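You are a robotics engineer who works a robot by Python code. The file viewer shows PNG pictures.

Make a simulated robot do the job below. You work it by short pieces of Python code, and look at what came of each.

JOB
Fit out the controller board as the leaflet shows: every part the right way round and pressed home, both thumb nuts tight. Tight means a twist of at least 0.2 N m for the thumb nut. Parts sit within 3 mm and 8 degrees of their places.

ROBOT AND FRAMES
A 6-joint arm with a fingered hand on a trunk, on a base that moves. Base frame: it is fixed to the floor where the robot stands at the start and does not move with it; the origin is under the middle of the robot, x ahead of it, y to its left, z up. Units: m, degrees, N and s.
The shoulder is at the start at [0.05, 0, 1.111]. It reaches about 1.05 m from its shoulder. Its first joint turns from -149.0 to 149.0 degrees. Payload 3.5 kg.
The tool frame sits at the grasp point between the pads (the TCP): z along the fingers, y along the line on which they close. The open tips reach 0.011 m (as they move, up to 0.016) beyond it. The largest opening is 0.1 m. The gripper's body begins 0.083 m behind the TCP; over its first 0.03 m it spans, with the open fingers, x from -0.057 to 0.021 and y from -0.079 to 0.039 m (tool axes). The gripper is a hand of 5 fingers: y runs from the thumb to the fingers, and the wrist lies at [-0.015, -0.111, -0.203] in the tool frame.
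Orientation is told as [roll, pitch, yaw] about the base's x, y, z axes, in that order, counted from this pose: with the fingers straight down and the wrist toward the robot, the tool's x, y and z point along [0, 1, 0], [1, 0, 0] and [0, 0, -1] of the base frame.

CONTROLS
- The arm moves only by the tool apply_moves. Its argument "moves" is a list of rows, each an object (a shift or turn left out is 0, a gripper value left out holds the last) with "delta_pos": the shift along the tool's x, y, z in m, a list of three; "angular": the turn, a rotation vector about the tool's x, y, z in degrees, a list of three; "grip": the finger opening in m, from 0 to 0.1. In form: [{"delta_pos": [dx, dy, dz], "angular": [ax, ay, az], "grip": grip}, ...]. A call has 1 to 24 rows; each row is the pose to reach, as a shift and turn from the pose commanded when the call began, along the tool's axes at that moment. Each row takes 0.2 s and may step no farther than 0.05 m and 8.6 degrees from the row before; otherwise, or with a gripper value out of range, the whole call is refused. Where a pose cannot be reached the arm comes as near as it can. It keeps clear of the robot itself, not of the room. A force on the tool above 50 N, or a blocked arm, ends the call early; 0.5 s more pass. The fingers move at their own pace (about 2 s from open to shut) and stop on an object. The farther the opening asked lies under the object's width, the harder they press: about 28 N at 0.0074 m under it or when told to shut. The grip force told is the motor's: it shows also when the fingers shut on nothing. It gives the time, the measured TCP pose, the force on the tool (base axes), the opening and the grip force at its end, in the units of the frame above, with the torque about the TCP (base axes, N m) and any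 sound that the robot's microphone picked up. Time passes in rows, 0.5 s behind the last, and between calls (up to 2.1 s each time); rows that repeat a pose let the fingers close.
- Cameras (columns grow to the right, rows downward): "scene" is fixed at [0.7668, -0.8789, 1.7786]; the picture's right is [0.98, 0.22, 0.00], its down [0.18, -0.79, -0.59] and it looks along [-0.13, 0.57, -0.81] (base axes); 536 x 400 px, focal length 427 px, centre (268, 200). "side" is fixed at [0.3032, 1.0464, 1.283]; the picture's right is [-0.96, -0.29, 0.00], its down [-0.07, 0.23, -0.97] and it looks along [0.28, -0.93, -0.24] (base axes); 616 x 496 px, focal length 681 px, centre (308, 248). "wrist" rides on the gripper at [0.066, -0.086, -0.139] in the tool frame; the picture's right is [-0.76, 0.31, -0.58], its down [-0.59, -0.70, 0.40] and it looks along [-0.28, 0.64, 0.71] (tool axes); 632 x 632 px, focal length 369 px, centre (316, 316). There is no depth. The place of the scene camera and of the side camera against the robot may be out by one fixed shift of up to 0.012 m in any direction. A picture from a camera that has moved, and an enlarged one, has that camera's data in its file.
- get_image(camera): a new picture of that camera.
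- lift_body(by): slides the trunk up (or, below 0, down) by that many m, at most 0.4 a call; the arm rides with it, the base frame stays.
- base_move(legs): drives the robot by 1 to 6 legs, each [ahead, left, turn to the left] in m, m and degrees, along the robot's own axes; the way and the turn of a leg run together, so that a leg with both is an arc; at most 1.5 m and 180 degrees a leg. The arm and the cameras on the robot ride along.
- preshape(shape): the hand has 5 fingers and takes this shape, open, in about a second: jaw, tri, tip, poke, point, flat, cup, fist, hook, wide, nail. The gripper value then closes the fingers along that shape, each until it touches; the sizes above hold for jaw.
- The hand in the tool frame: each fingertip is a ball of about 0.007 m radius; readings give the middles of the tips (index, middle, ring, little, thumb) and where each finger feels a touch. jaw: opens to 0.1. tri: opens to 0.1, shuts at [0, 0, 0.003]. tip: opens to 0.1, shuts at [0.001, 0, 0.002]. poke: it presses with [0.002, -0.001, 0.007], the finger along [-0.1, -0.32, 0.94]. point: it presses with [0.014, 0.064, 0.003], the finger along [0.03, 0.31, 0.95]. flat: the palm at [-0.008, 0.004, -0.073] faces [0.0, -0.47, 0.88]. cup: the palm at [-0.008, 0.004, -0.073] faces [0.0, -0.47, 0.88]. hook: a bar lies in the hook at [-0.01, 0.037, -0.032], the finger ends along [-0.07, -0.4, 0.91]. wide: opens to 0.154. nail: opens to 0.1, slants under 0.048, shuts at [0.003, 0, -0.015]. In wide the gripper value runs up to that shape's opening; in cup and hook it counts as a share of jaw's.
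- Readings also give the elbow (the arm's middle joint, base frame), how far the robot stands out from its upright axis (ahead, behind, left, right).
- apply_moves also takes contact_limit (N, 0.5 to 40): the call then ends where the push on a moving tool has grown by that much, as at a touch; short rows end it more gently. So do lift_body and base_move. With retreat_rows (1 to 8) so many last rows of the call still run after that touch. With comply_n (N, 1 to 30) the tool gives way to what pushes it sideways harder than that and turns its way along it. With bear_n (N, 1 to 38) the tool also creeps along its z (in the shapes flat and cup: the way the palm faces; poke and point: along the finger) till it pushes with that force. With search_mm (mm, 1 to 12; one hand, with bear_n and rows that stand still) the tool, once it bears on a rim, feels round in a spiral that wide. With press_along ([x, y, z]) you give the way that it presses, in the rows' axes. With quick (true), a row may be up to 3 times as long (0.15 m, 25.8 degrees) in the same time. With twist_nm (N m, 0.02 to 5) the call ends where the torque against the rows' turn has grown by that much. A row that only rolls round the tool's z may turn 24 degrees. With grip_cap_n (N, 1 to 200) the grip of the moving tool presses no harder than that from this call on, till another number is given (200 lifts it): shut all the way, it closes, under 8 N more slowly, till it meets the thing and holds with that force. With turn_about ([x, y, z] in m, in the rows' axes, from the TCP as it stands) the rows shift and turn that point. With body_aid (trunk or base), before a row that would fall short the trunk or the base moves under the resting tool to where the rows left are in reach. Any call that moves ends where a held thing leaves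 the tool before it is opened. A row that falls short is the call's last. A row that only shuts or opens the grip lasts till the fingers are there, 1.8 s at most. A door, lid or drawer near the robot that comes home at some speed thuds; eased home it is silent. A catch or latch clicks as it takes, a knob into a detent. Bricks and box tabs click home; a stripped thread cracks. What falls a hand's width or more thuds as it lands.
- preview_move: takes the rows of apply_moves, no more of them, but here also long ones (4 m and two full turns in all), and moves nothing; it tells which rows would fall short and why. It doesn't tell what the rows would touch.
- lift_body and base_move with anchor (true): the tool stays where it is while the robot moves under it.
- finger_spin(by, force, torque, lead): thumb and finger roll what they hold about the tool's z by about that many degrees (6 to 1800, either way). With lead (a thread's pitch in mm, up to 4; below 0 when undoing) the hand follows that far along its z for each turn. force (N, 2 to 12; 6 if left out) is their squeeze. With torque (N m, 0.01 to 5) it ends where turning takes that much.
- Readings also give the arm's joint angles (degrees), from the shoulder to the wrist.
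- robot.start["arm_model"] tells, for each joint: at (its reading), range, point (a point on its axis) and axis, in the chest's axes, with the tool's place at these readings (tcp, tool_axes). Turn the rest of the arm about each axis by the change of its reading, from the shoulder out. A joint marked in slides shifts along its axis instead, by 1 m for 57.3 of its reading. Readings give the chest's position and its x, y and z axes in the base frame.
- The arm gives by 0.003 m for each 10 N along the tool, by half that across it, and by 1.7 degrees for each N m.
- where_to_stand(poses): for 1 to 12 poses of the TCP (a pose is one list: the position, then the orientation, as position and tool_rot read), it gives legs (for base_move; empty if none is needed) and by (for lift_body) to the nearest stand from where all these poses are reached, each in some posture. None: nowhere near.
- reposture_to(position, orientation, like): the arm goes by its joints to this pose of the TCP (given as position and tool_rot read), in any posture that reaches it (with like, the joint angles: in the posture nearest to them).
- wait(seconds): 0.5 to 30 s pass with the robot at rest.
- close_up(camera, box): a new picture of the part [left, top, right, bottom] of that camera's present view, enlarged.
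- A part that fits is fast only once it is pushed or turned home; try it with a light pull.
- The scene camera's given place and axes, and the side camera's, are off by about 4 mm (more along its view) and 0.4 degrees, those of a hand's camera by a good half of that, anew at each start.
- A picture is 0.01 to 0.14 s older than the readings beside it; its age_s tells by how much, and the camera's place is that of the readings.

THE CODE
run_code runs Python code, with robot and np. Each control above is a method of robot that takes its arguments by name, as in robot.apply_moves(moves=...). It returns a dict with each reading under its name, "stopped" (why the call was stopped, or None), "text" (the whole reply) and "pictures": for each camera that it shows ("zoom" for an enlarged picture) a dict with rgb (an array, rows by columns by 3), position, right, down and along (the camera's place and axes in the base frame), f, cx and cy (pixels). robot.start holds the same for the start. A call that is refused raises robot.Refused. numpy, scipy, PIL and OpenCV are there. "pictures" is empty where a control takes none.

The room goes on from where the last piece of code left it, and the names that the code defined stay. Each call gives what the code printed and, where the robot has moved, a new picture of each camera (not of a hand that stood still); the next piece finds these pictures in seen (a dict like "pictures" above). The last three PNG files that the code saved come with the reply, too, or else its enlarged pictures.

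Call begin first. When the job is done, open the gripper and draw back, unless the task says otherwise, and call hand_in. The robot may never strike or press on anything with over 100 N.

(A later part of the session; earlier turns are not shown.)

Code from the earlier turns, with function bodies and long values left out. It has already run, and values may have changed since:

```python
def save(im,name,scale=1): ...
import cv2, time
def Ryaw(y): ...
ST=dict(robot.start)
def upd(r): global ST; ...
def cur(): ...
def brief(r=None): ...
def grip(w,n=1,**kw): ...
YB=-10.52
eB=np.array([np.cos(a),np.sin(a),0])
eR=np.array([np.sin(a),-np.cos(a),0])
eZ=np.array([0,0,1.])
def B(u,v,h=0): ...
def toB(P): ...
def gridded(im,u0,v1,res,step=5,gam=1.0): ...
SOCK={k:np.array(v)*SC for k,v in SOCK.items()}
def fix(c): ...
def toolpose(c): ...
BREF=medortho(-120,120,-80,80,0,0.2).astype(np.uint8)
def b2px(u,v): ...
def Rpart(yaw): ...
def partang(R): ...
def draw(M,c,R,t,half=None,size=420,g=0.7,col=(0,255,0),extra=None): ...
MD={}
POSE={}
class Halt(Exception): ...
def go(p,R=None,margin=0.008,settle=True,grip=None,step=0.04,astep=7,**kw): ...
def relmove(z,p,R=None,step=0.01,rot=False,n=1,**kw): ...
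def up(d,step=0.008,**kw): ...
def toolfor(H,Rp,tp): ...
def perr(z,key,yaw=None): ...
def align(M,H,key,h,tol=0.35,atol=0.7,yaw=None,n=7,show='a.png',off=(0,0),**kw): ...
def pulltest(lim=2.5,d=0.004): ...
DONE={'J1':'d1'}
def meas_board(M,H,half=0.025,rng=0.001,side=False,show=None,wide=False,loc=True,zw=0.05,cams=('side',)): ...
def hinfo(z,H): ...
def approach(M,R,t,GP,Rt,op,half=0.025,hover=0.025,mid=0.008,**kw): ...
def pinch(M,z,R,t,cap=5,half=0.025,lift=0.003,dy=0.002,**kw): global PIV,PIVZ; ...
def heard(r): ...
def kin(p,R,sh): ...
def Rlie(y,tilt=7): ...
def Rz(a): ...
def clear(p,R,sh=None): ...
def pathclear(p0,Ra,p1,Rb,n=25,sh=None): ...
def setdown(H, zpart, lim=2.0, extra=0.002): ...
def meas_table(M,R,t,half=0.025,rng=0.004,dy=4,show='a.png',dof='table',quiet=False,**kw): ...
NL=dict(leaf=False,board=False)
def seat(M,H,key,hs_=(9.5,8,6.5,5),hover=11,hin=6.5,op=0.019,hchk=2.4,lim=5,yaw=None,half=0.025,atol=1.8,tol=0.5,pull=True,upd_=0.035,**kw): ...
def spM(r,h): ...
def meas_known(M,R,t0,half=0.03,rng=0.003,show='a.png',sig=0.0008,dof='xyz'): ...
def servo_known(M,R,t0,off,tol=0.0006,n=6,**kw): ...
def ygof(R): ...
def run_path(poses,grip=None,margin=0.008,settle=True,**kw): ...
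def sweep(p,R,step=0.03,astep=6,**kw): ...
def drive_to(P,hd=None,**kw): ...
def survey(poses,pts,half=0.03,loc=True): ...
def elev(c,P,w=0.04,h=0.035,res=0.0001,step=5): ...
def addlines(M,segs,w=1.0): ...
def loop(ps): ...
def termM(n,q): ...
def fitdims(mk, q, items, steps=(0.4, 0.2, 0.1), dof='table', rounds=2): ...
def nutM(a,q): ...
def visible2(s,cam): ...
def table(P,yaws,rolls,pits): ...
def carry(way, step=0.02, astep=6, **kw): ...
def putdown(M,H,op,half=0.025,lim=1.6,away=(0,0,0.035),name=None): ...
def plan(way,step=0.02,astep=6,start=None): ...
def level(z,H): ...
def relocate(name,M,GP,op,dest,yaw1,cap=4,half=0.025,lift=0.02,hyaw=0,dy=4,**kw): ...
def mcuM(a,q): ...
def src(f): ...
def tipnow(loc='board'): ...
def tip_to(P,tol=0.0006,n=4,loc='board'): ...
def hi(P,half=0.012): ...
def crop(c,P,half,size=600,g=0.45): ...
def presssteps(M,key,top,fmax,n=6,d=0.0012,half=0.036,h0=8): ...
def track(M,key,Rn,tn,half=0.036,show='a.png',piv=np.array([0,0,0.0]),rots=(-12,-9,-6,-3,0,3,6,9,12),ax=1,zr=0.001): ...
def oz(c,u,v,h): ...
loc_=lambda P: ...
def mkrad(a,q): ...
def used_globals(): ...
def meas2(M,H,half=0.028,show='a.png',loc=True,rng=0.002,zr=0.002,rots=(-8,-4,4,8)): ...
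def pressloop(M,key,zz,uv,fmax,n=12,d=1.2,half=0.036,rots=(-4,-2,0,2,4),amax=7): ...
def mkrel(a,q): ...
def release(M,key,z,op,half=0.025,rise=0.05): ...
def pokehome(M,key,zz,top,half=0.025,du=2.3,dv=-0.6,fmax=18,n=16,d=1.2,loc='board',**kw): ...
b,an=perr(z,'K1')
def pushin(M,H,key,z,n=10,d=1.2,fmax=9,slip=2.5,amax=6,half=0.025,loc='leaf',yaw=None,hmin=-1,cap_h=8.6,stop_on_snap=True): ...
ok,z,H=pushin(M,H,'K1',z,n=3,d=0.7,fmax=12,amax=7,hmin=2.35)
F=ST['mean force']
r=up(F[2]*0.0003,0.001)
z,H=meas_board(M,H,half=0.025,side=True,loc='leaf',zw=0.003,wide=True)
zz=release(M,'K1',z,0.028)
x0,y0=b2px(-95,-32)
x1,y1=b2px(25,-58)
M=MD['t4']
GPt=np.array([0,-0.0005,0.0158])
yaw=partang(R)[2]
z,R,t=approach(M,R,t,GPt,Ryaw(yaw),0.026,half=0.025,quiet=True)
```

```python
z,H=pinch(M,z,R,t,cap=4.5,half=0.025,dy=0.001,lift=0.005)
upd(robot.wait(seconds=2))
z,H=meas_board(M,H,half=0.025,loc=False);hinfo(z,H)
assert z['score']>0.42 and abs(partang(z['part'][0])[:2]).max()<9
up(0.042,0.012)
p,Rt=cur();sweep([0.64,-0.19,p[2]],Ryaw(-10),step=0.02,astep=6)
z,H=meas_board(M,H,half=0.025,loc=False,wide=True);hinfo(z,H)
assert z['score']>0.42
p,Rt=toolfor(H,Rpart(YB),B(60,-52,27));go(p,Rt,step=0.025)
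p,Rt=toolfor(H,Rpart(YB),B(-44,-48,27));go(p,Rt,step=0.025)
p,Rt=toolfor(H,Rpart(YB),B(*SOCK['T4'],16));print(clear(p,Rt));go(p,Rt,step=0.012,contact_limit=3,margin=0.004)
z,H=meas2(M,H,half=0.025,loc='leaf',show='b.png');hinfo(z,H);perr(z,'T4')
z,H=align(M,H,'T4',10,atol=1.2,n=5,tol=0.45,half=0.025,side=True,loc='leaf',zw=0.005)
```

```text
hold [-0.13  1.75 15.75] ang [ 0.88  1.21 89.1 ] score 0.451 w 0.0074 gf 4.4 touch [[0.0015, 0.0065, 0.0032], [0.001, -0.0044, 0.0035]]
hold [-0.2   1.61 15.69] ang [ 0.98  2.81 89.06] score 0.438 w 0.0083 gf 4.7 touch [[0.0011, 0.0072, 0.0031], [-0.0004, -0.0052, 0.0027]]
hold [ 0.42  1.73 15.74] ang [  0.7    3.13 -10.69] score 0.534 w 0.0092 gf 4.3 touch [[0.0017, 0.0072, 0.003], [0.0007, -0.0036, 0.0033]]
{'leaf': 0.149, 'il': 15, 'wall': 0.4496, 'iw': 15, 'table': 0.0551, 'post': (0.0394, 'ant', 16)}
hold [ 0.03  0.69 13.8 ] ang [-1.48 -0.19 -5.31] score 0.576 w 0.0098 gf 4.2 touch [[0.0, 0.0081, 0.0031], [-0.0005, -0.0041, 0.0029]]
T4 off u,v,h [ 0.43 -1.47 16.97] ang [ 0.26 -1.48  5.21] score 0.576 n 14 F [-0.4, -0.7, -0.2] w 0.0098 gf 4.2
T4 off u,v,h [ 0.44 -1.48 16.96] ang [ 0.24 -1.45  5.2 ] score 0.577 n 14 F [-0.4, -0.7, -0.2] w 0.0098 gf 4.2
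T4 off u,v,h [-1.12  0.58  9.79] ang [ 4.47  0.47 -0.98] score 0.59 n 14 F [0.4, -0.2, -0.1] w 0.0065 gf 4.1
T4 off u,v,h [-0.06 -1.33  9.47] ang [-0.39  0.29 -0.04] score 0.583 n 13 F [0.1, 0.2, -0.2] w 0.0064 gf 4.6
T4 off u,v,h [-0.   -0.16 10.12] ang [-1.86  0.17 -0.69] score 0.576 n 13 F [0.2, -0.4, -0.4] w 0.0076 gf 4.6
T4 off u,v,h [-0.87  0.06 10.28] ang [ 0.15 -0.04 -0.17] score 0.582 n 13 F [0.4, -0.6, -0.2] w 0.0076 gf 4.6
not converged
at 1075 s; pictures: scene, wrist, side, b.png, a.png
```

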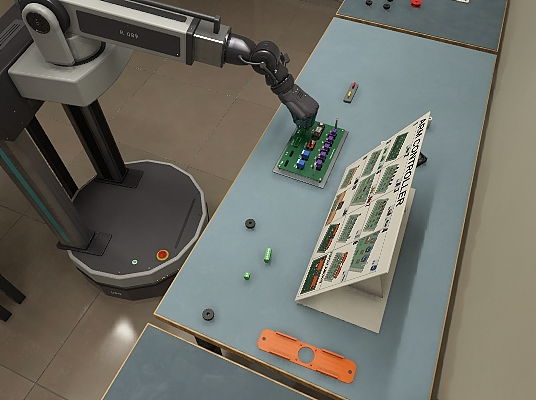

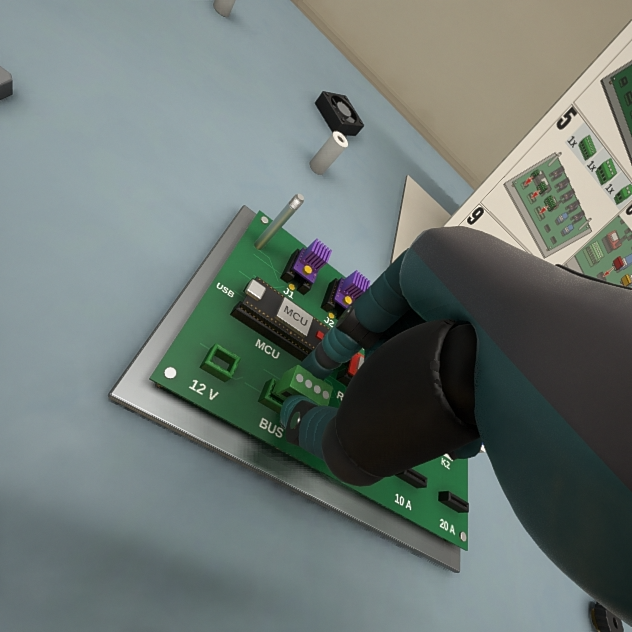

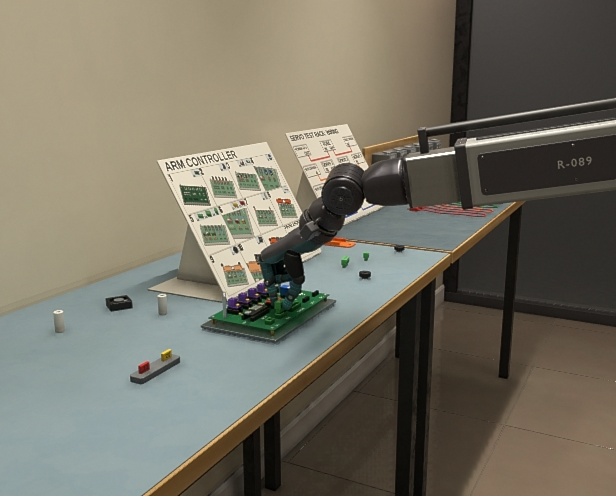

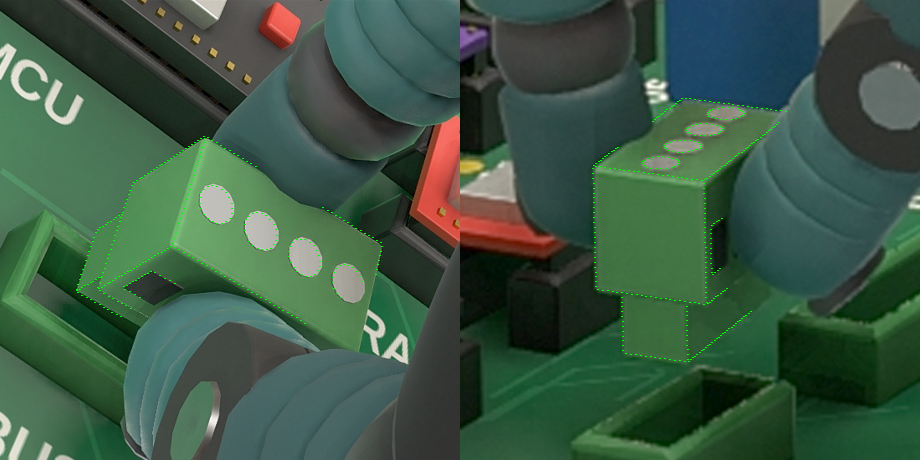

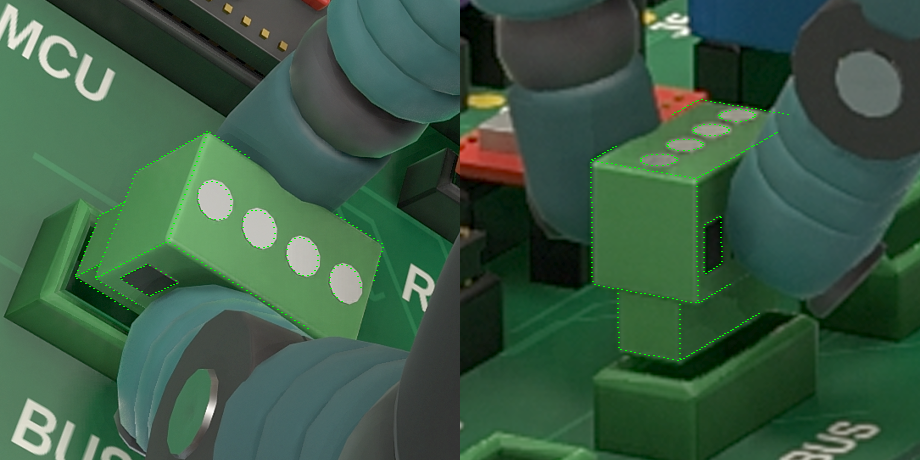

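```python
ok,z,H=pushin(M,H,'T4',z,n=7,hmin=6.3,fmax=3.2,cap_h=7.6,d=1.0)
b,an=perr(z,'T4')
if not ok and b[2]<7.3 and abs(b[:2]).max()<0.6:
    grip(0.0,2,grip_cap_n=12)
    z,H=meas_board(M,H,half=0.025,side=True,loc='leaf',zw=0.003,wide=True);hinfo(z,H);perr(z,'T4')
    ok,z,H=pushin(M,H,'T4',z,n=10,fmax=13,slip=2.0,amax=7,cap_h=7.6)
print(ok)
```

```text
T4 off u,v,h [-0.87  0.06 10.28] ang [ 0.15 -0.04 -0.17] score 0.582 n 13 F [0.4, -0.6, -0.2] w 0.0076 gf 4.6
   meanF [-0.25, -0.17, 0.02] hold [ 0.57  0.88 14.06] 
T4 off u,v,h [-0.02  0.75  8.89] ang [ 0.24  0.06 -0.13] score 0.581 n 13 F [-0.1, 0.1, -0.1] w 0.0076 gf 4.2
   meanF [0.01, 0.78, 0.28] hold [ 0.64  1.06 14.12] 
T4 off u,v,h [0.64 0.41 8.2 ] ang [0.52 0.34 0.09] score 0.572 n 13 F [-0.2, 0.7, -1.1] w 0.0076 gf 4.4
   meanF [0.51, 0.55, 1.3] hold [ 0.4   1.46 13.78] 
T4 off u,v,h [ 0.18 -0.24  7.29] ang [ 0.68 -1.6   0.15] score 0.552 n 13 F [1.5, 1.4, 2.4] w 0.008 gf 4.4
   meanF [0.81, 0.96, 1.22] hold [ 0.53  1.46 13.69] 
T4 off u,v,h [ 0.12 -0.37  7.42] ang [ 0.17 -1.16 -0.02] score 0.551 n 13 F [0.8, 0.8, 2.3] w 0.0085 gf 4.4
   meanF [0.27, 0.77, -0.28] hold [ 0.82  1.17 14.02] 
T4 off u,v,h [-0.03 -0.15  5.18] ang [-1.14  1.07 -1.08] score 0.546 n 13 F [0.8, 0.0, -0.2] w 0.0087 gf 4.3
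T4 off u,v,h [-0.03 -0.15  5.18] ang [-1.14  1.07 -1.08] score 0.546 n 13 F [0.8, 0.0, -0.2] w 0.0087 gf 4.3
hold [ 1.04  1.01 13.6 ] ang [ -0.2    4.47 -11.12] score 0.536 w 0.0086 gf 12.0 touch [[0.0013, 0.0079, 0.0023], [0.0011, -0.0038, 0.0026]]
T4 off u,v,h [-0.31 -0.27  5.67] ang [-4.47 -0.18 -0.59] score 0.536 n 13 F [-0.6, -0.4, 0.1] w 0.0086 gf 12.0
T4 off u,v,h [-0.31 -0.27  5.67] ang [-4.47 -0.18 -0.59] score 0.536 n 13 F [-0.6, -0.4, 0.1] w 0.0086 gf 12.0
   meanF [-0.11, -0.33, -0.08] hold [ 1.03  1.21 13.64] 
T4 off u,v,h [ 0.14 -0.23  3.78] ang [-3.63 -0.07 -0.49] score 0.503 n 13 F [0.6, -1.2, -0.8] w 0.0085 gf 11.7
   meanF [1.05, -0.5, 0.84] hold [ 0.69  1.56 13.66] 
T4 off u,v,h [ 0.07 -0.28  2.98] ang [-2.84 -1.14  0.1 ] score 0.506 n 13 F [1.8, -0.1, 1.1] w 0.0085 gf 11.6
   meanF [0.95, -0.32, 0.46] hold [ 1.11  1.39 13.55] 
T4 off u,v,h [-0.03 -0.51  2.38] ang [-3.06  0.13  0.15] score 0.497 n 12 F [1.6, 1.2, 0.7] w 0.0085 gf 12.1
   meanF [3.05, -0.02, 3.11] hold [ 1.01  0.64 13.32] heard: snap
T4 off u,v,h [-0.01 -0.69  2.29] ang [-1.32  0.05  0.08] score 0.502 n 12 F [2.7, -0.9, 3.0] w 0.0069 gf 11.8
True
at 1083 s; pictures: scene, wrist, side, a.png
```

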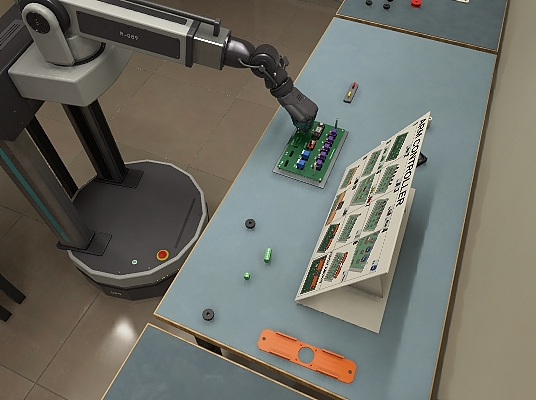

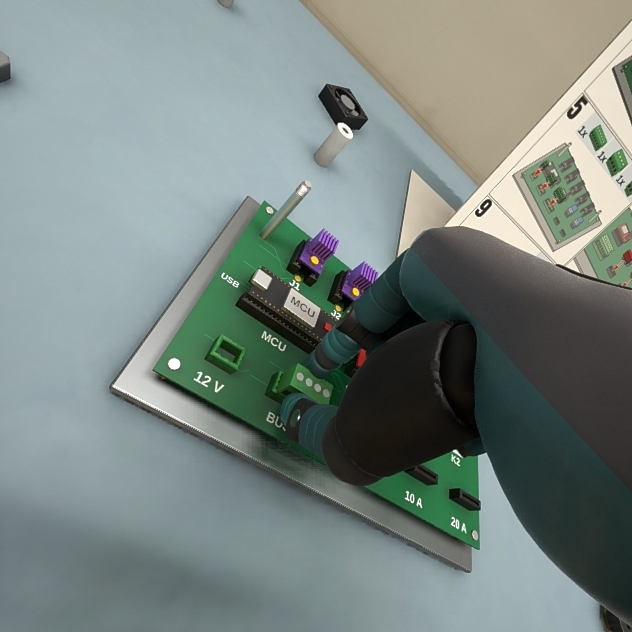

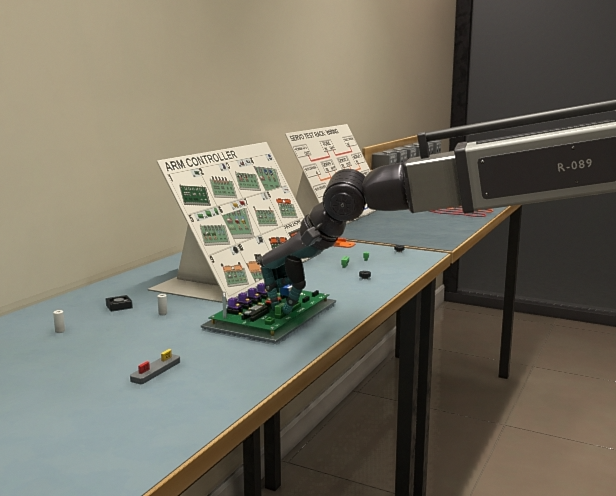

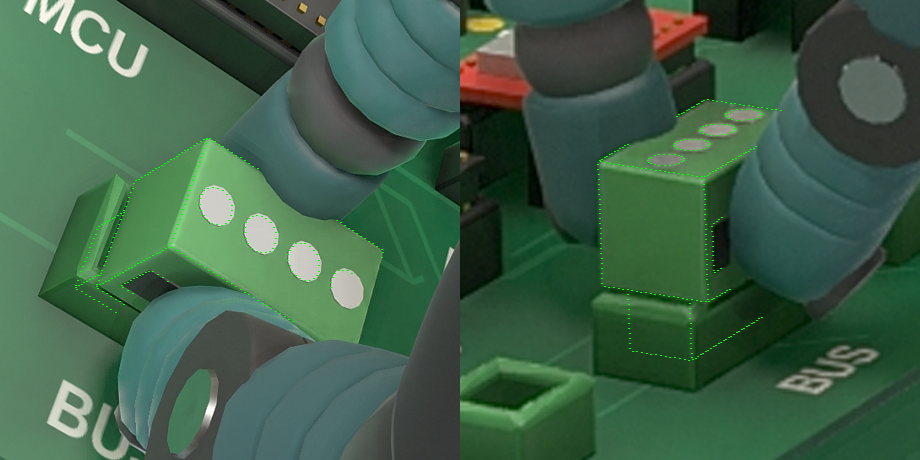

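```python
ok,z,H=pushin(M,H,'T4',z,n=3,d=0.8,fmax=6,amax=7,cap_h=7.6,stop_on_snap=False)
F=ST['mean force'];r=up(F[2]*0.0003,0.001);print(r['wrist_force'])
pulltest(lim=2.5,d=0.004)
z,H=meas_board(M,H,half=0.025,side=True,loc='leaf',zw=0.003,wide=True);perr(z,'T4')
zz=release(M,'T4',z,0.022);DONE['T4']=zz['part']
```

```text
T4 off u,v,h [-0.01 -0.69  2.29] ang [-1.32  0.05  0.08] score 0.502 n 12 F [2.7, -0.9, 3.0] w 0.0069 gf 11.8
   meanF [2.3, 0.41, 4.4] hold [ 0.8   1.12 13.4 ] 
T4 off u,v,h [0.1  0.09 2.29] ang [ 0.27 -0.32  0.06] score 0.498 n 12 F [2.8, -0.1, 4.2] w 0.0066 gf 11.4
   meanF [4.5, -0.52, 4.77] hold [ 0.8   1.07 13.34] 
T4 off u,v,h [ 0.02 -0.18  2.29] ang [-0.42 -0.13 -0.13] score 0.502 n 12 F [4.0, -0.8, 4.0] w 0.0067 gf 11.8
   meanF [2.41, 0.1, 6.82] hold [ 0.85  1.06 13.08] 
T4 off u,v,h [0.07 0.03 2.31] ang [ 0.32 -0.31 -0.11] score 0.501 n 12 F [3.3, 0.0, 6.5] w 0.0065 gf 11.3
[2.6, -0.9, 4.0]
pull [0.6728, 0.0094, 0.8989] [0.6, 0.3, 0.3] stopped in row 3: the force on the tool changed by as much as was asked; the commanded pose now lies on the row's line, as far along as the tool got []
T4 off u,v,h [ 0.07 -0.11  2.35] ang [-0.24 -0.36 -0.11] score 0.499 n 12 F [0.6, 0.3, 0.3] w 0.0073 gf 11.7
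open 0.0203 None 
T4 off u,v,h [-0.1   0.04  2.34] ang [0.48 0.16 0.2 ] score 0.573 n 9 F [-0.3, 0.3, -0.1] w 0.0213 gf 0.0
at 1093 s; pictures: scene, wrist, side, a.png
```

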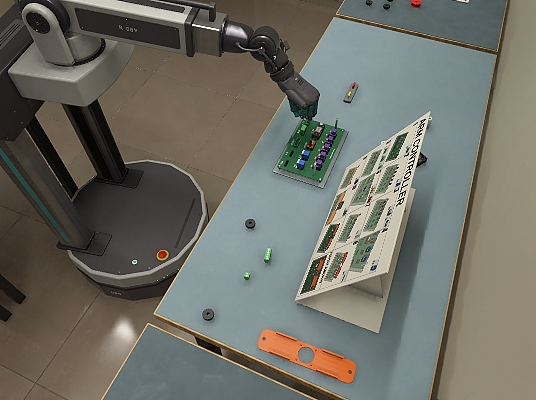

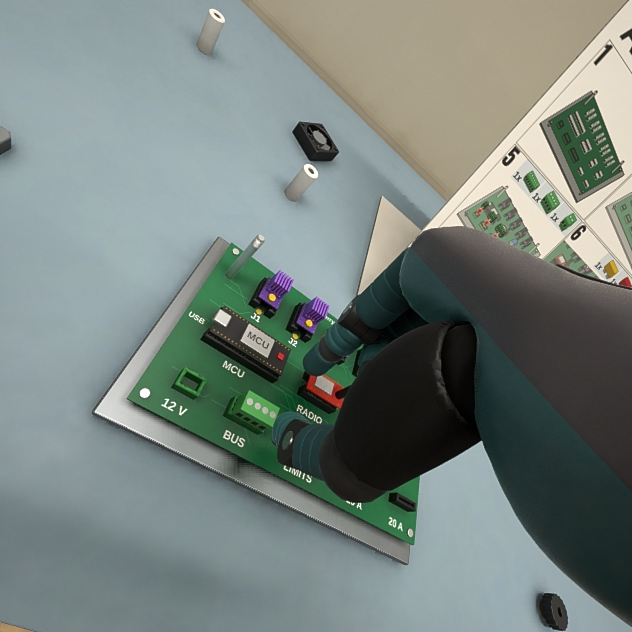

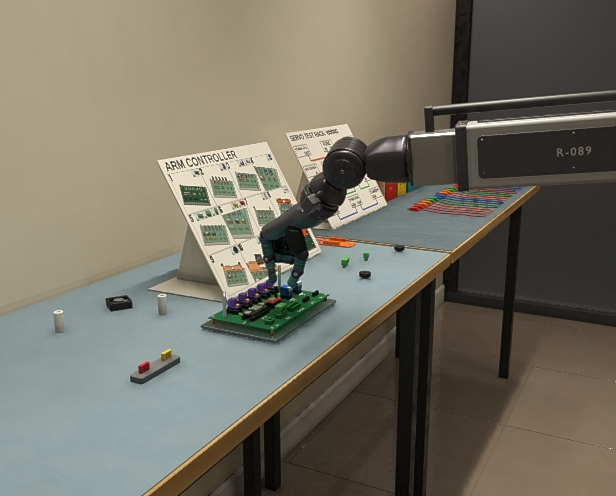

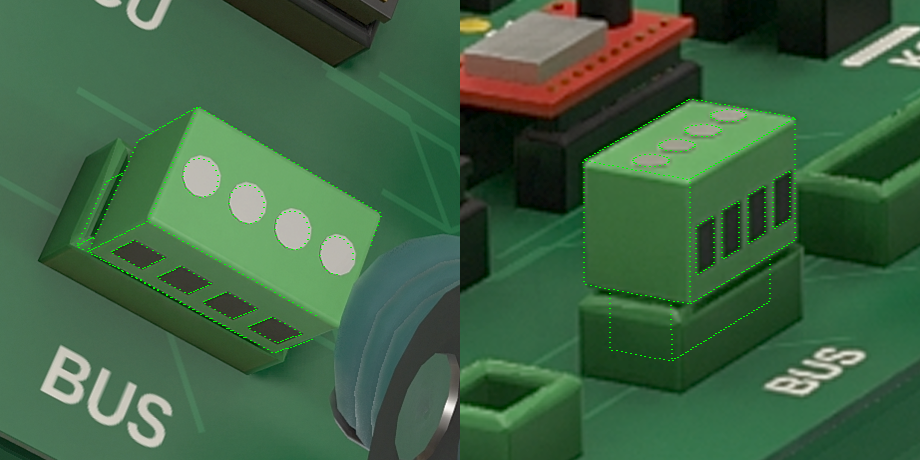

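```python
def fetch_term(name,GP=np.array([0,-0.0005,0.0158]),half=0.028):
    M=MD[name];R,t=POSE[name];yaw=partang(R)[2]
    p,Rt=cur();go([p[0],p[1],max(p[2],0.955)],grip=0.026)
    sweep([0.645,-0.2,0.955],Ryaw(-10));sweep(t+[0,0,0.065],Ryaw(yaw))
    z,R,t=meas_table(M,R,t,half=0.03,dy=4,rng=0.004,**NL);yaw=partang(R)[2]
    z,R,t=approach(M,R,t,GP,Ryaw(yaw),0.026,half=half,quiet=True,**NL)
    print(t,partang(R),z['score'],ST.get('touch'));save(draw(M,z,R,t,size=500,half=25),'c.png')
    if z['score']<0.42: raise Halt('poor fit')
    z,H=pinch(M,z,R,t,cap=4.5,half=half,dy=0.001,lift=0.005);globals()['H']=H
    upd(robot.wait(seconds=2))
    z,H=meas_board(M,H,half=half,loc=False,show='a.png');hinfo(z,H)
    return M,z,H
M,z,H=fetch_term('t6')
```

```text
table fit [ 0.6618 -0.4004  0.862 ] yaw 1.09 score 0.627 n 0 corr [0. 0. 0.]
servo rest [-0.67  1.19  0.36]
servo rest [-0.53  0.17  0.13]
[ 0.6639 -0.4002  0.862 ] [0.     0.     0.9983] 0.5515610568607279 None
hold [-0.32  4.12 15.8 ] ang [0.35 4.53 3.4 ] score 0.539 w 0.0091 gf 4.2 touch [[0.001, 0.0105, 0.0026], [0.0001, -0.0012, 0.0036]]
hold [-0.53  4.56 15.81] ang [0.4  4.67 4.25] score 0.531 w 0.0093 gf 4.2 touch [[0.0014, 0.011, 0.0027], [0.0004, -0.0014, 0.0033]]
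at 1110 s; pictures: scene, wrist, side, c.png, a.png
```

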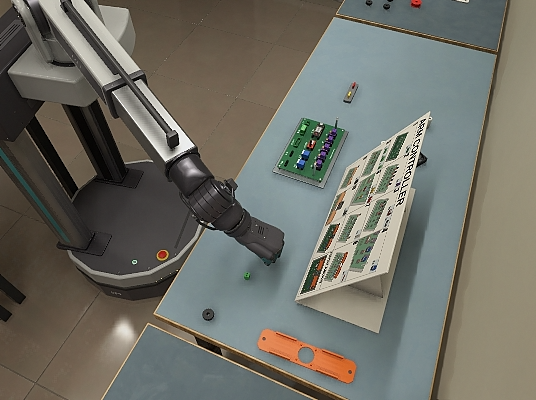

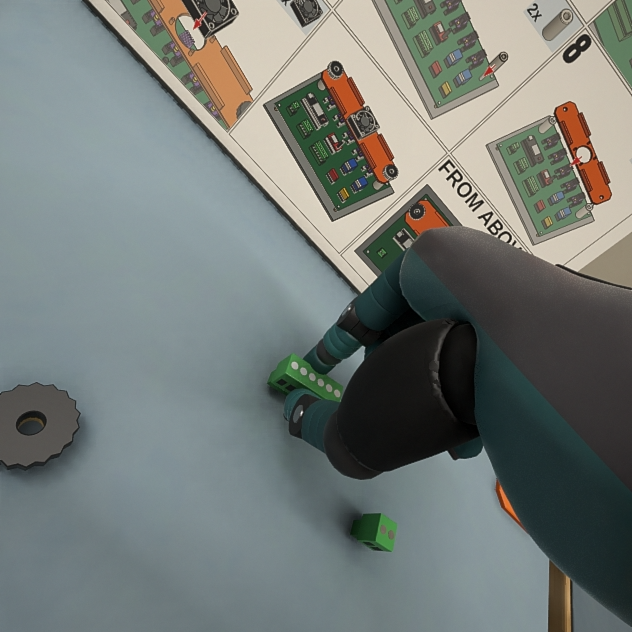

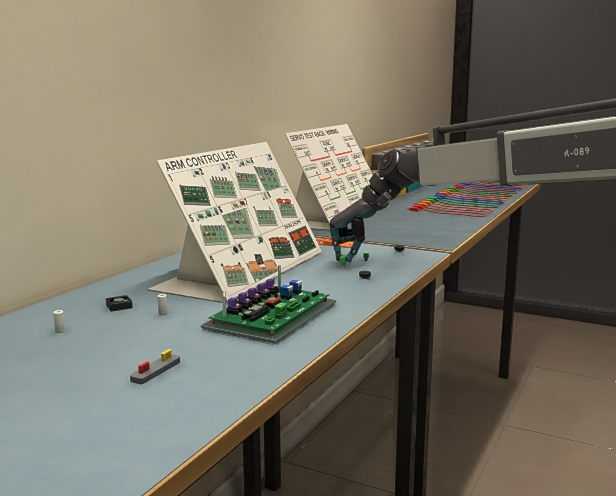

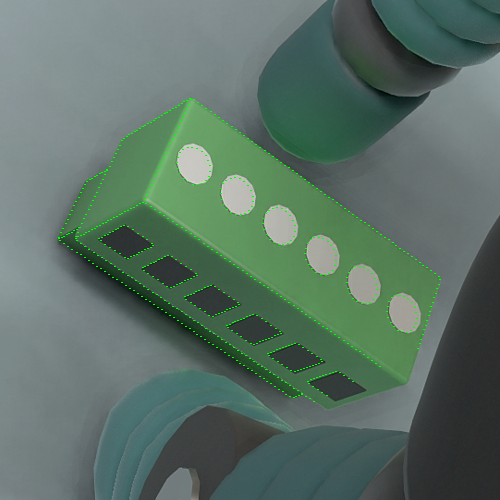

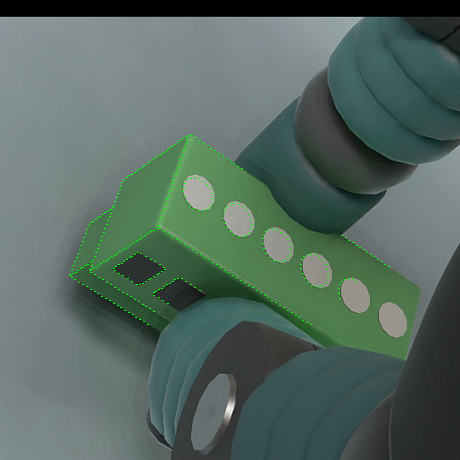

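```python
def bring(M,H,key,half=0.028,hc=27,hover=10):
    p,Rt=cur();up(0.8822+hc/1000+H[1][2]-p[2],0.012)
    p,Rt=cur();sweep([0.64,-0.19,p[2]],Rz(-10-ygof(Rt)[0])@Rt,step=0.022,astep=6)
    z,H=meas_board(M,H,half=half,loc=False,wide=True,rng=0.002);hinfo(z,H)
    if z['score']<0.42: raise Halt('poor hold')
    p,Rt=toolfor(H,Rpart(YB),B(70,-50,hc));go(p,Rt,step=0.022)
    p,Rt=toolfor(H,Rpart(YB),B(SOCK[key][0],-46,hc));go(p,Rt,step=0.022)
    p,Rt=toolfor(H,Rpart(YB),B(*SOCK[key],16));go(p,Rt,step=0.012,contact_limit=3,margin=0.004)
    z,H=meas2(M,H,half=half,loc='leaf',show='b.png');hinfo(z,H);perr(z,key);globals()['H']=H
    if z['score']<0.42: raise Halt('poor hold')
    return align(M,H,key,hover,atol=1.5,n=5,tol=0.5,half=half,side=True,loc='leaf',zw=0.005)
z,H=bring(M,H,'T6')
```

```text
hold [-0.06  4.94 15.85] ang [ 0.84  3.29 -9.32] score 0.579 w 0.0082 gf 4.0 touch [[0.0002, 0.0115, 0.0028], [0.0006, -0.0008, 0.0037]]
hold [ 0.19  4.65 13.79] ang [ -0.91   1.48 -10.11] score 0.562 w 0.0093 gf 4.3 touch [[0.0008, 0.0124, 0.0025], [-0.0006, 0.0, 0.0025]]
T6 off u,v,h [ 1.27  0.54 17.93] ang [-1.48 -0.91  0.42] score 0.562 n 22 F [-0.3, 0.3, -0.1] w 0.0093 gf 4.3
T6 off u,v,h [ 1.25  0.53 17.94] ang [-1.46 -0.88  0.47] score 0.567 n 22 F [-0.3, 0.3, -0.1] w 0.0093 gf 4.3
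T6 off u,v,h [ 1.87  0.57 11.01] ang [-1.36 -0.71  0.62] score 0.584 n 19 F [-0.6, -0.2, -0.1] w 0.0093 gf 5.0
T6 off u,v,h [-1.23 -0.29  8.79] ang [-1.03 -0.6   1.1 ] score 0.568 n 16 F [-0.5, -0.7, 0.2] w 0.0093 gf 4.4
T6 off u,v,h [-0.8  -0.19  9.54] ang [-1.31 -1.01  1.07] score 0.573 n 18 F [-0.1, 0.2, -0.9] w 0.0093 gf 4.2
T6 off u,v,h [ 0.03 -0.45 10.22] ang [-1.39 -0.95  1.12] score 0.58 n 19 F [-0.1, 0.0, -0.3] w 0.0093 gf 4.0
at 1122 s; pictures: scene, wrist, side, b.png, a.png
```

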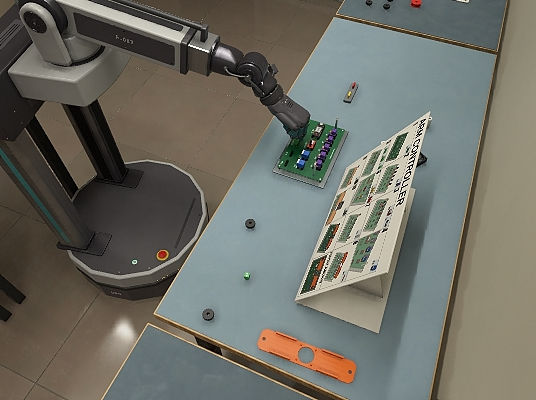

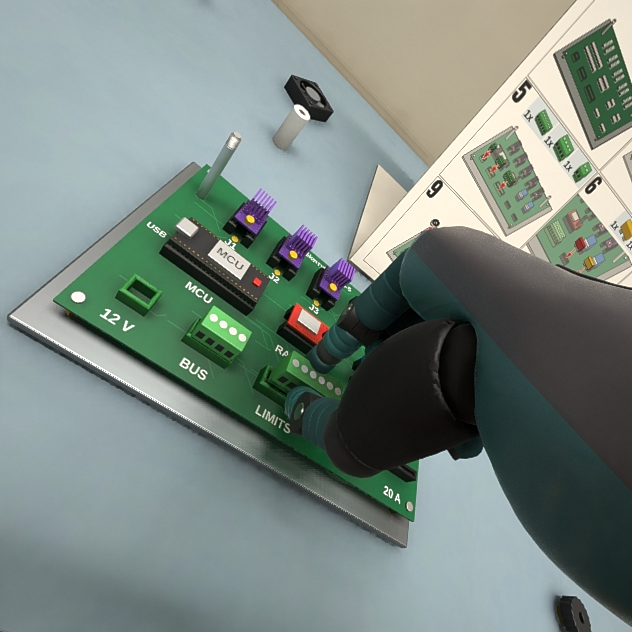

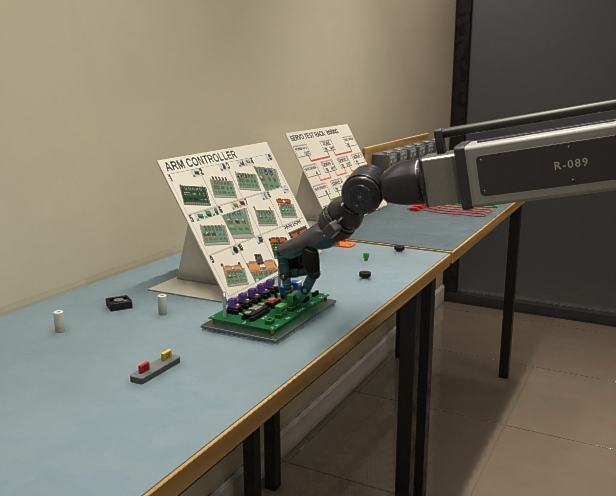

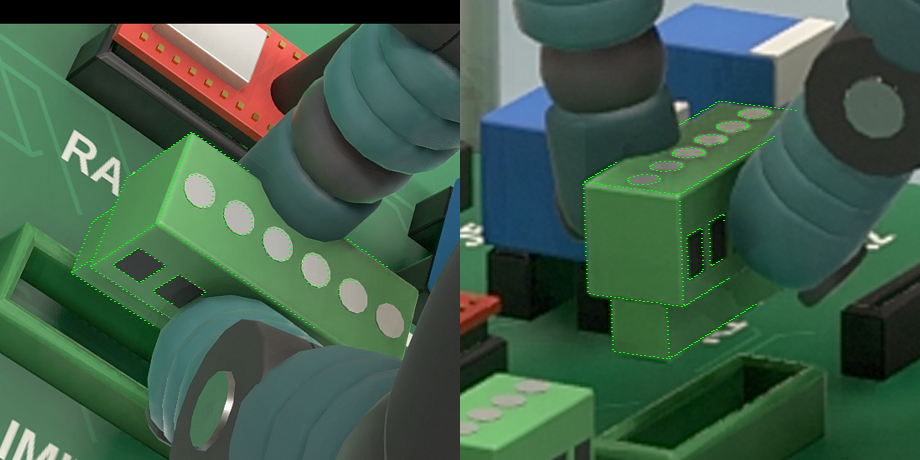

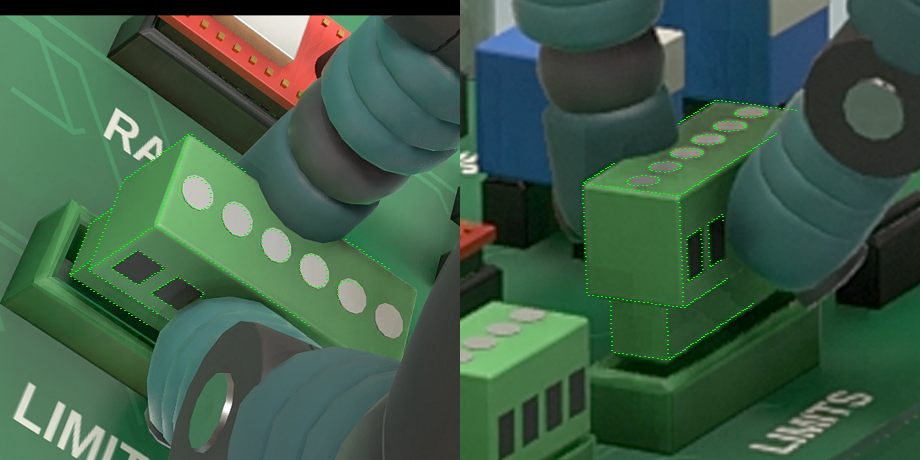

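```python
def finish(M,H,key,z,op=0.022,half=0.028,cap=10,hin=6.3,cap_h=7.6):
    ok,z,H=pushin(M,H,key,z,n=8,hmin=hin,fmax=3.2,cap_h=cap_h,d=1.0,half=half);globals().update(z=z,H=H)
    b,an=perr(z,key)
    if not ok:
        if not(b[2]<hin+0.6 and abs(b[:2]).max()<0.7): raise Halt('not in')
        grip(0.0,2,grip_cap_n=cap)
        z,H=meas_board(M,H,half=half,side=True,loc='leaf',zw=0.003,wide=True);hinfo(z,H)
        ok,z,H=pushin(M,H,key,z,n=10,fmax=12,slip=2.0,amax=7,cap_h=cap_h,half=half);globals().update(z=z,H=H)
    if not ok: raise Halt('no snap')
    ok,z,H=pushin(M,H,key,z,n=2,d=0.8,fmax=6,amax=7,cap_h=cap_h,stop_on_snap=False,half=half);globals().update(z=z,H=H)
    F=ST['mean force'];p,Rt=cur();go(p+np.array(F)*[0.0003,0.0003,0.0004],margin=-1);print(ST['wrist_force'])
    pulltest(lim=3,d=0.004)
    z,H=meas_board(M,H,half=half,side=True,loc='leaf',zw=0.003,wide=True);perr(z,key);globals().update(z=z,H=H)
    zz=release(M,key,z,op,half=half);DONE[key]=zz['part'];return zz
zz=finish(M,H,'T6',z)
```

```text
T6 off u,v,h [ 0.03 -0.45 10.22] ang [-1.39 -0.95  1.12] score 0.58 n 19 F [-0.1, 0.0, -0.3] w 0.0093 gf 4.0
   meanF [0.13, -0.1, 0.05] hold [ 0.07  4.75 13.81] 
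T6 off u,v,h [0.31 0.09 9.37] ang [-1.35 -0.95  1.05] score 0.579 n 19 F [0.8, 0.3, 0.3] w 0.0093 gf 4.7
   meanF [0.37, 0.18, -0.29] hold [ 0.23  4.65 13.83] 
T6 off u,v,h [ 0.11 -0.    9.39] ang [-1.27 -0.91  0.02] score 0.576 n 19 F [0.2, 0.8, 0.1] w 0.0091 gf 4.0
   meanF [-0.3, -0.14, 0.18] hold [ 0.43  4.44 13.65] 
T6 off u,v,h [-0.97 -0.6   8.32] ang [-1.64 -0.16  0.69] score 0.555 n 15 F [-0.8, -0.5, -0.4] w 0.0092 gf 4.3
   meanF [-0.66, -1.5, 1.96] hold [ 0.99  4.6  13.36] 
T6 off u,v,h [-0.61 -0.2   6.8 ] ang [-1.03  4.61  1.09] score 0.553 n 15 F [0.2, -0.4, 1.3] w 0.0092 gf 4.3
   meanF [-0.44, -1.62, 1.4] hold [ 1.24  4.82 13.12] 
T6 off u,v,h [-0.56 -0.31  6.09] ang [-0.18  6.93  0.11] score 0.548 n 18 F [-0.3, -2.5, 2.1] w 0.0095 gf 4.4
T6 off u,v,h [-0.56 -0.31  6.09] ang [-0.18  6.93  0.11] score 0.548 n 18 F [-0.3, -2.5, 2.1] w 0.0095 gf 4.4
hold [ 1.15  5.23 13.06] ang [ 6.96 -1.27 -9.41] score 0.545 w 0.0126 gf 9.6 touch [[0.001, 0.0121, 0.0031], [0.0004, -0.0003, 0.0016]]
T6 off u,v,h [-0.61  0.1   6.1 ] ang [1.2  6.97 1.18] score 0.545 n 18 F [-0.5, -1.9, 1.1] w 0.0126 gf 9.6
   meanF [-1.06, -1.8, 2.32] hold [ 1.8   4.76 12.81] 
T6 off u,v,h [-0.58 -0.14  5.31] ang [0.53 9.77 0.59] score 0.532 n 18 F [-0.8, -2.1, 3.0] w 0.0127 gf 9.9
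Traceback (most recent call last):
  File "code165", line 15, in <module>
    zz=finish(M,H,'T6',z)
  File "code165", line 9, in finish
    if not ok: raise Halt('no snap')
               ^^^^^^^^^^^^^^^^^^^^^
Halt: no snap
at 1128 s; pictures: scene, wrist, side, a.png
```

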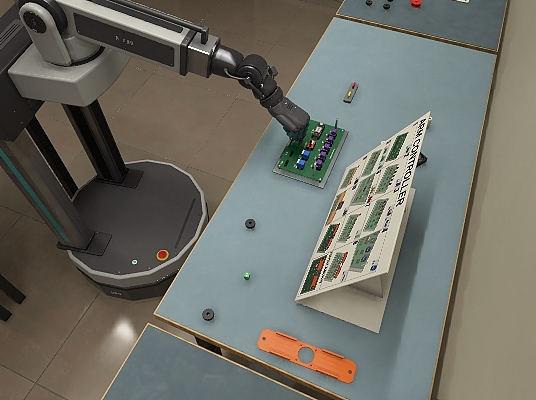

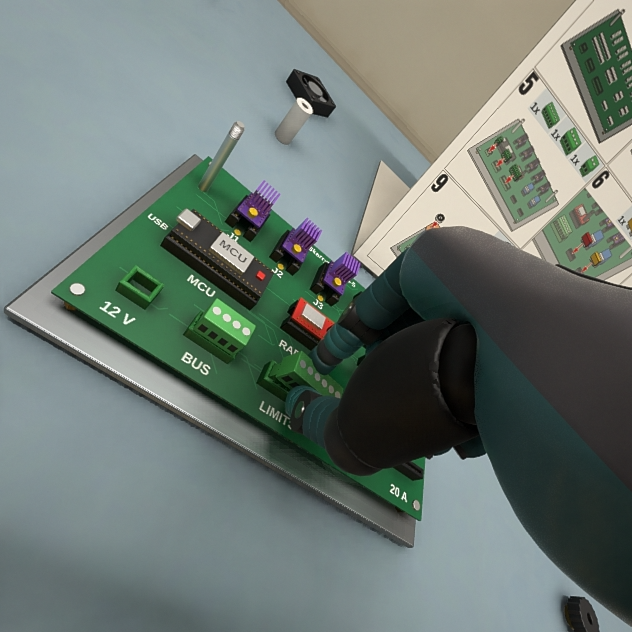

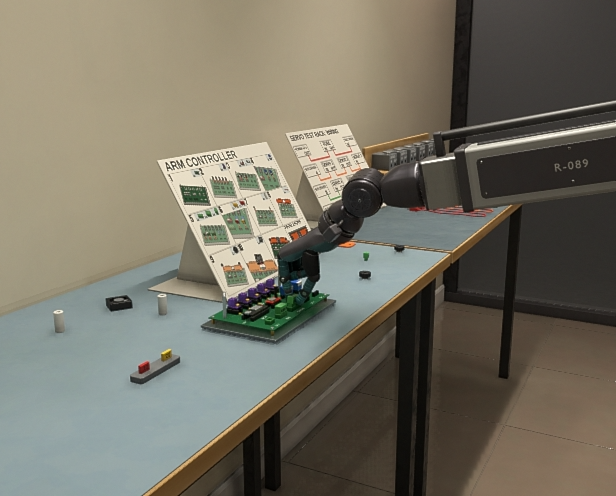

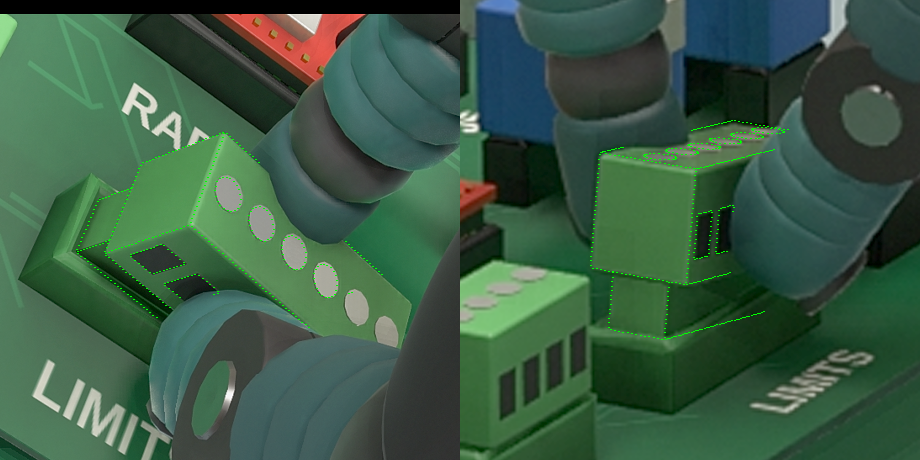

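```python
r=up(0.008,0.002,contact_limit=5);print(r['stopped'],r['wrist_force'])
z,H=meas2(M,H,half=0.028,loc='leaf',show='b.png');hinfo(z,H);perr(z,'T6')
z,H=align(M,H,'T6',12,atol=1.0,n=3,tol=1.0,half=0.028,side=True,loc='leaf',zw=0.005)
z,H=align(M,H,'T6',9.5,atol=1.0,n=7,tol=0.35,half=0.028,side=True,loc='leaf',zw=0.005,off=(0.1,0))
```

```text
None [0.3, -0.6, -0.1]
hold [ 1.47  4.9  13.48] ang [  5.34  -0.62 -11.95] score 0.575 w 0.0127 gf 10.2 touch [[0.0013, 0.0119, 0.0028], [0.0012, -0.0002, 0.0026]]
T6 off u,v,h [-0.73  0.29 12.28] ang [ 0.68  5.33 -1.4 ] score 0.575 n 20 F [0.3, -0.6, -0.1] w 0.0127 gf 10.2
T6 off u,v,h [-0.73  0.3  12.27] ang [ 0.68  5.36 -1.3 ] score 0.571 n 20 F [0.3, -0.6, -0.1] w 0.0127 gf 10.2
T6 off u,v,h [-0.22  0.3  13.05] ang [ 0.15  0.33 -0.22] score 0.565 n 19 F [0.7, -0.3, -0.7] w 0.0127 gf 10.2
T6 off u,v,h [ 0.12 -0.17 11.26] ang [ 0.09  0.02 -0.37] score 0.568 n 20 F [0.4, 0.0, 0.6] w 0.0127 gf 9.9
T6 off u,v,h [ 0.09 -0.17 11.26] ang [ 0.11  0.07 -0.23] score 0.567 n 20 F [0.4, 0.0, 0.6] w 0.0127 gf 9.9
T6 off u,v,h [0.77 0.08 9.06] ang [0.02 0.09 1.04] score 0.566 n 18 F [-0.1, 0.4, -0.2] w 0.0127 gf 10.4
T6 off u,v,h [-0.12  0.02  8.54] ang [-0.06 -0.29  0.16] score 0.558 n 19 F [0.6, -0.3, 1.7] w 0.0127 gf 9.8
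T6 off u,v,h [ 0.66 -0.35  9.52] ang [-0.19 -0.24  0.15] score 0.567 n 19 F [0.0, 0.4, -0.4] w 0.0127 gf 10.0
T6 off u,v,h [-0.32 -0.73  9.71] ang [-0.12 -0.27  0.06] score 0.567 n 19 F [0.0, -0.3, -0.2] w 0.0127 gf 10.1
T6 off u,v,h [-0.48 -0.14  9.83] ang [-0.2  -0.21  0.16] score 0.57 n 19 F [0.4, 0.2, 0.7] w 0.0127 gf 10.4
T6 off u,v,h [-0.4  -0.01  9.9 ] ang [-0.26 -0.27  0.11] score 0.566 n 19 F [0.6, 0.4, 0.6] w 0.0127 gf 10.0
not converged
at 1134 s; pictures: scene, wrist, side, b.png, a.png
```

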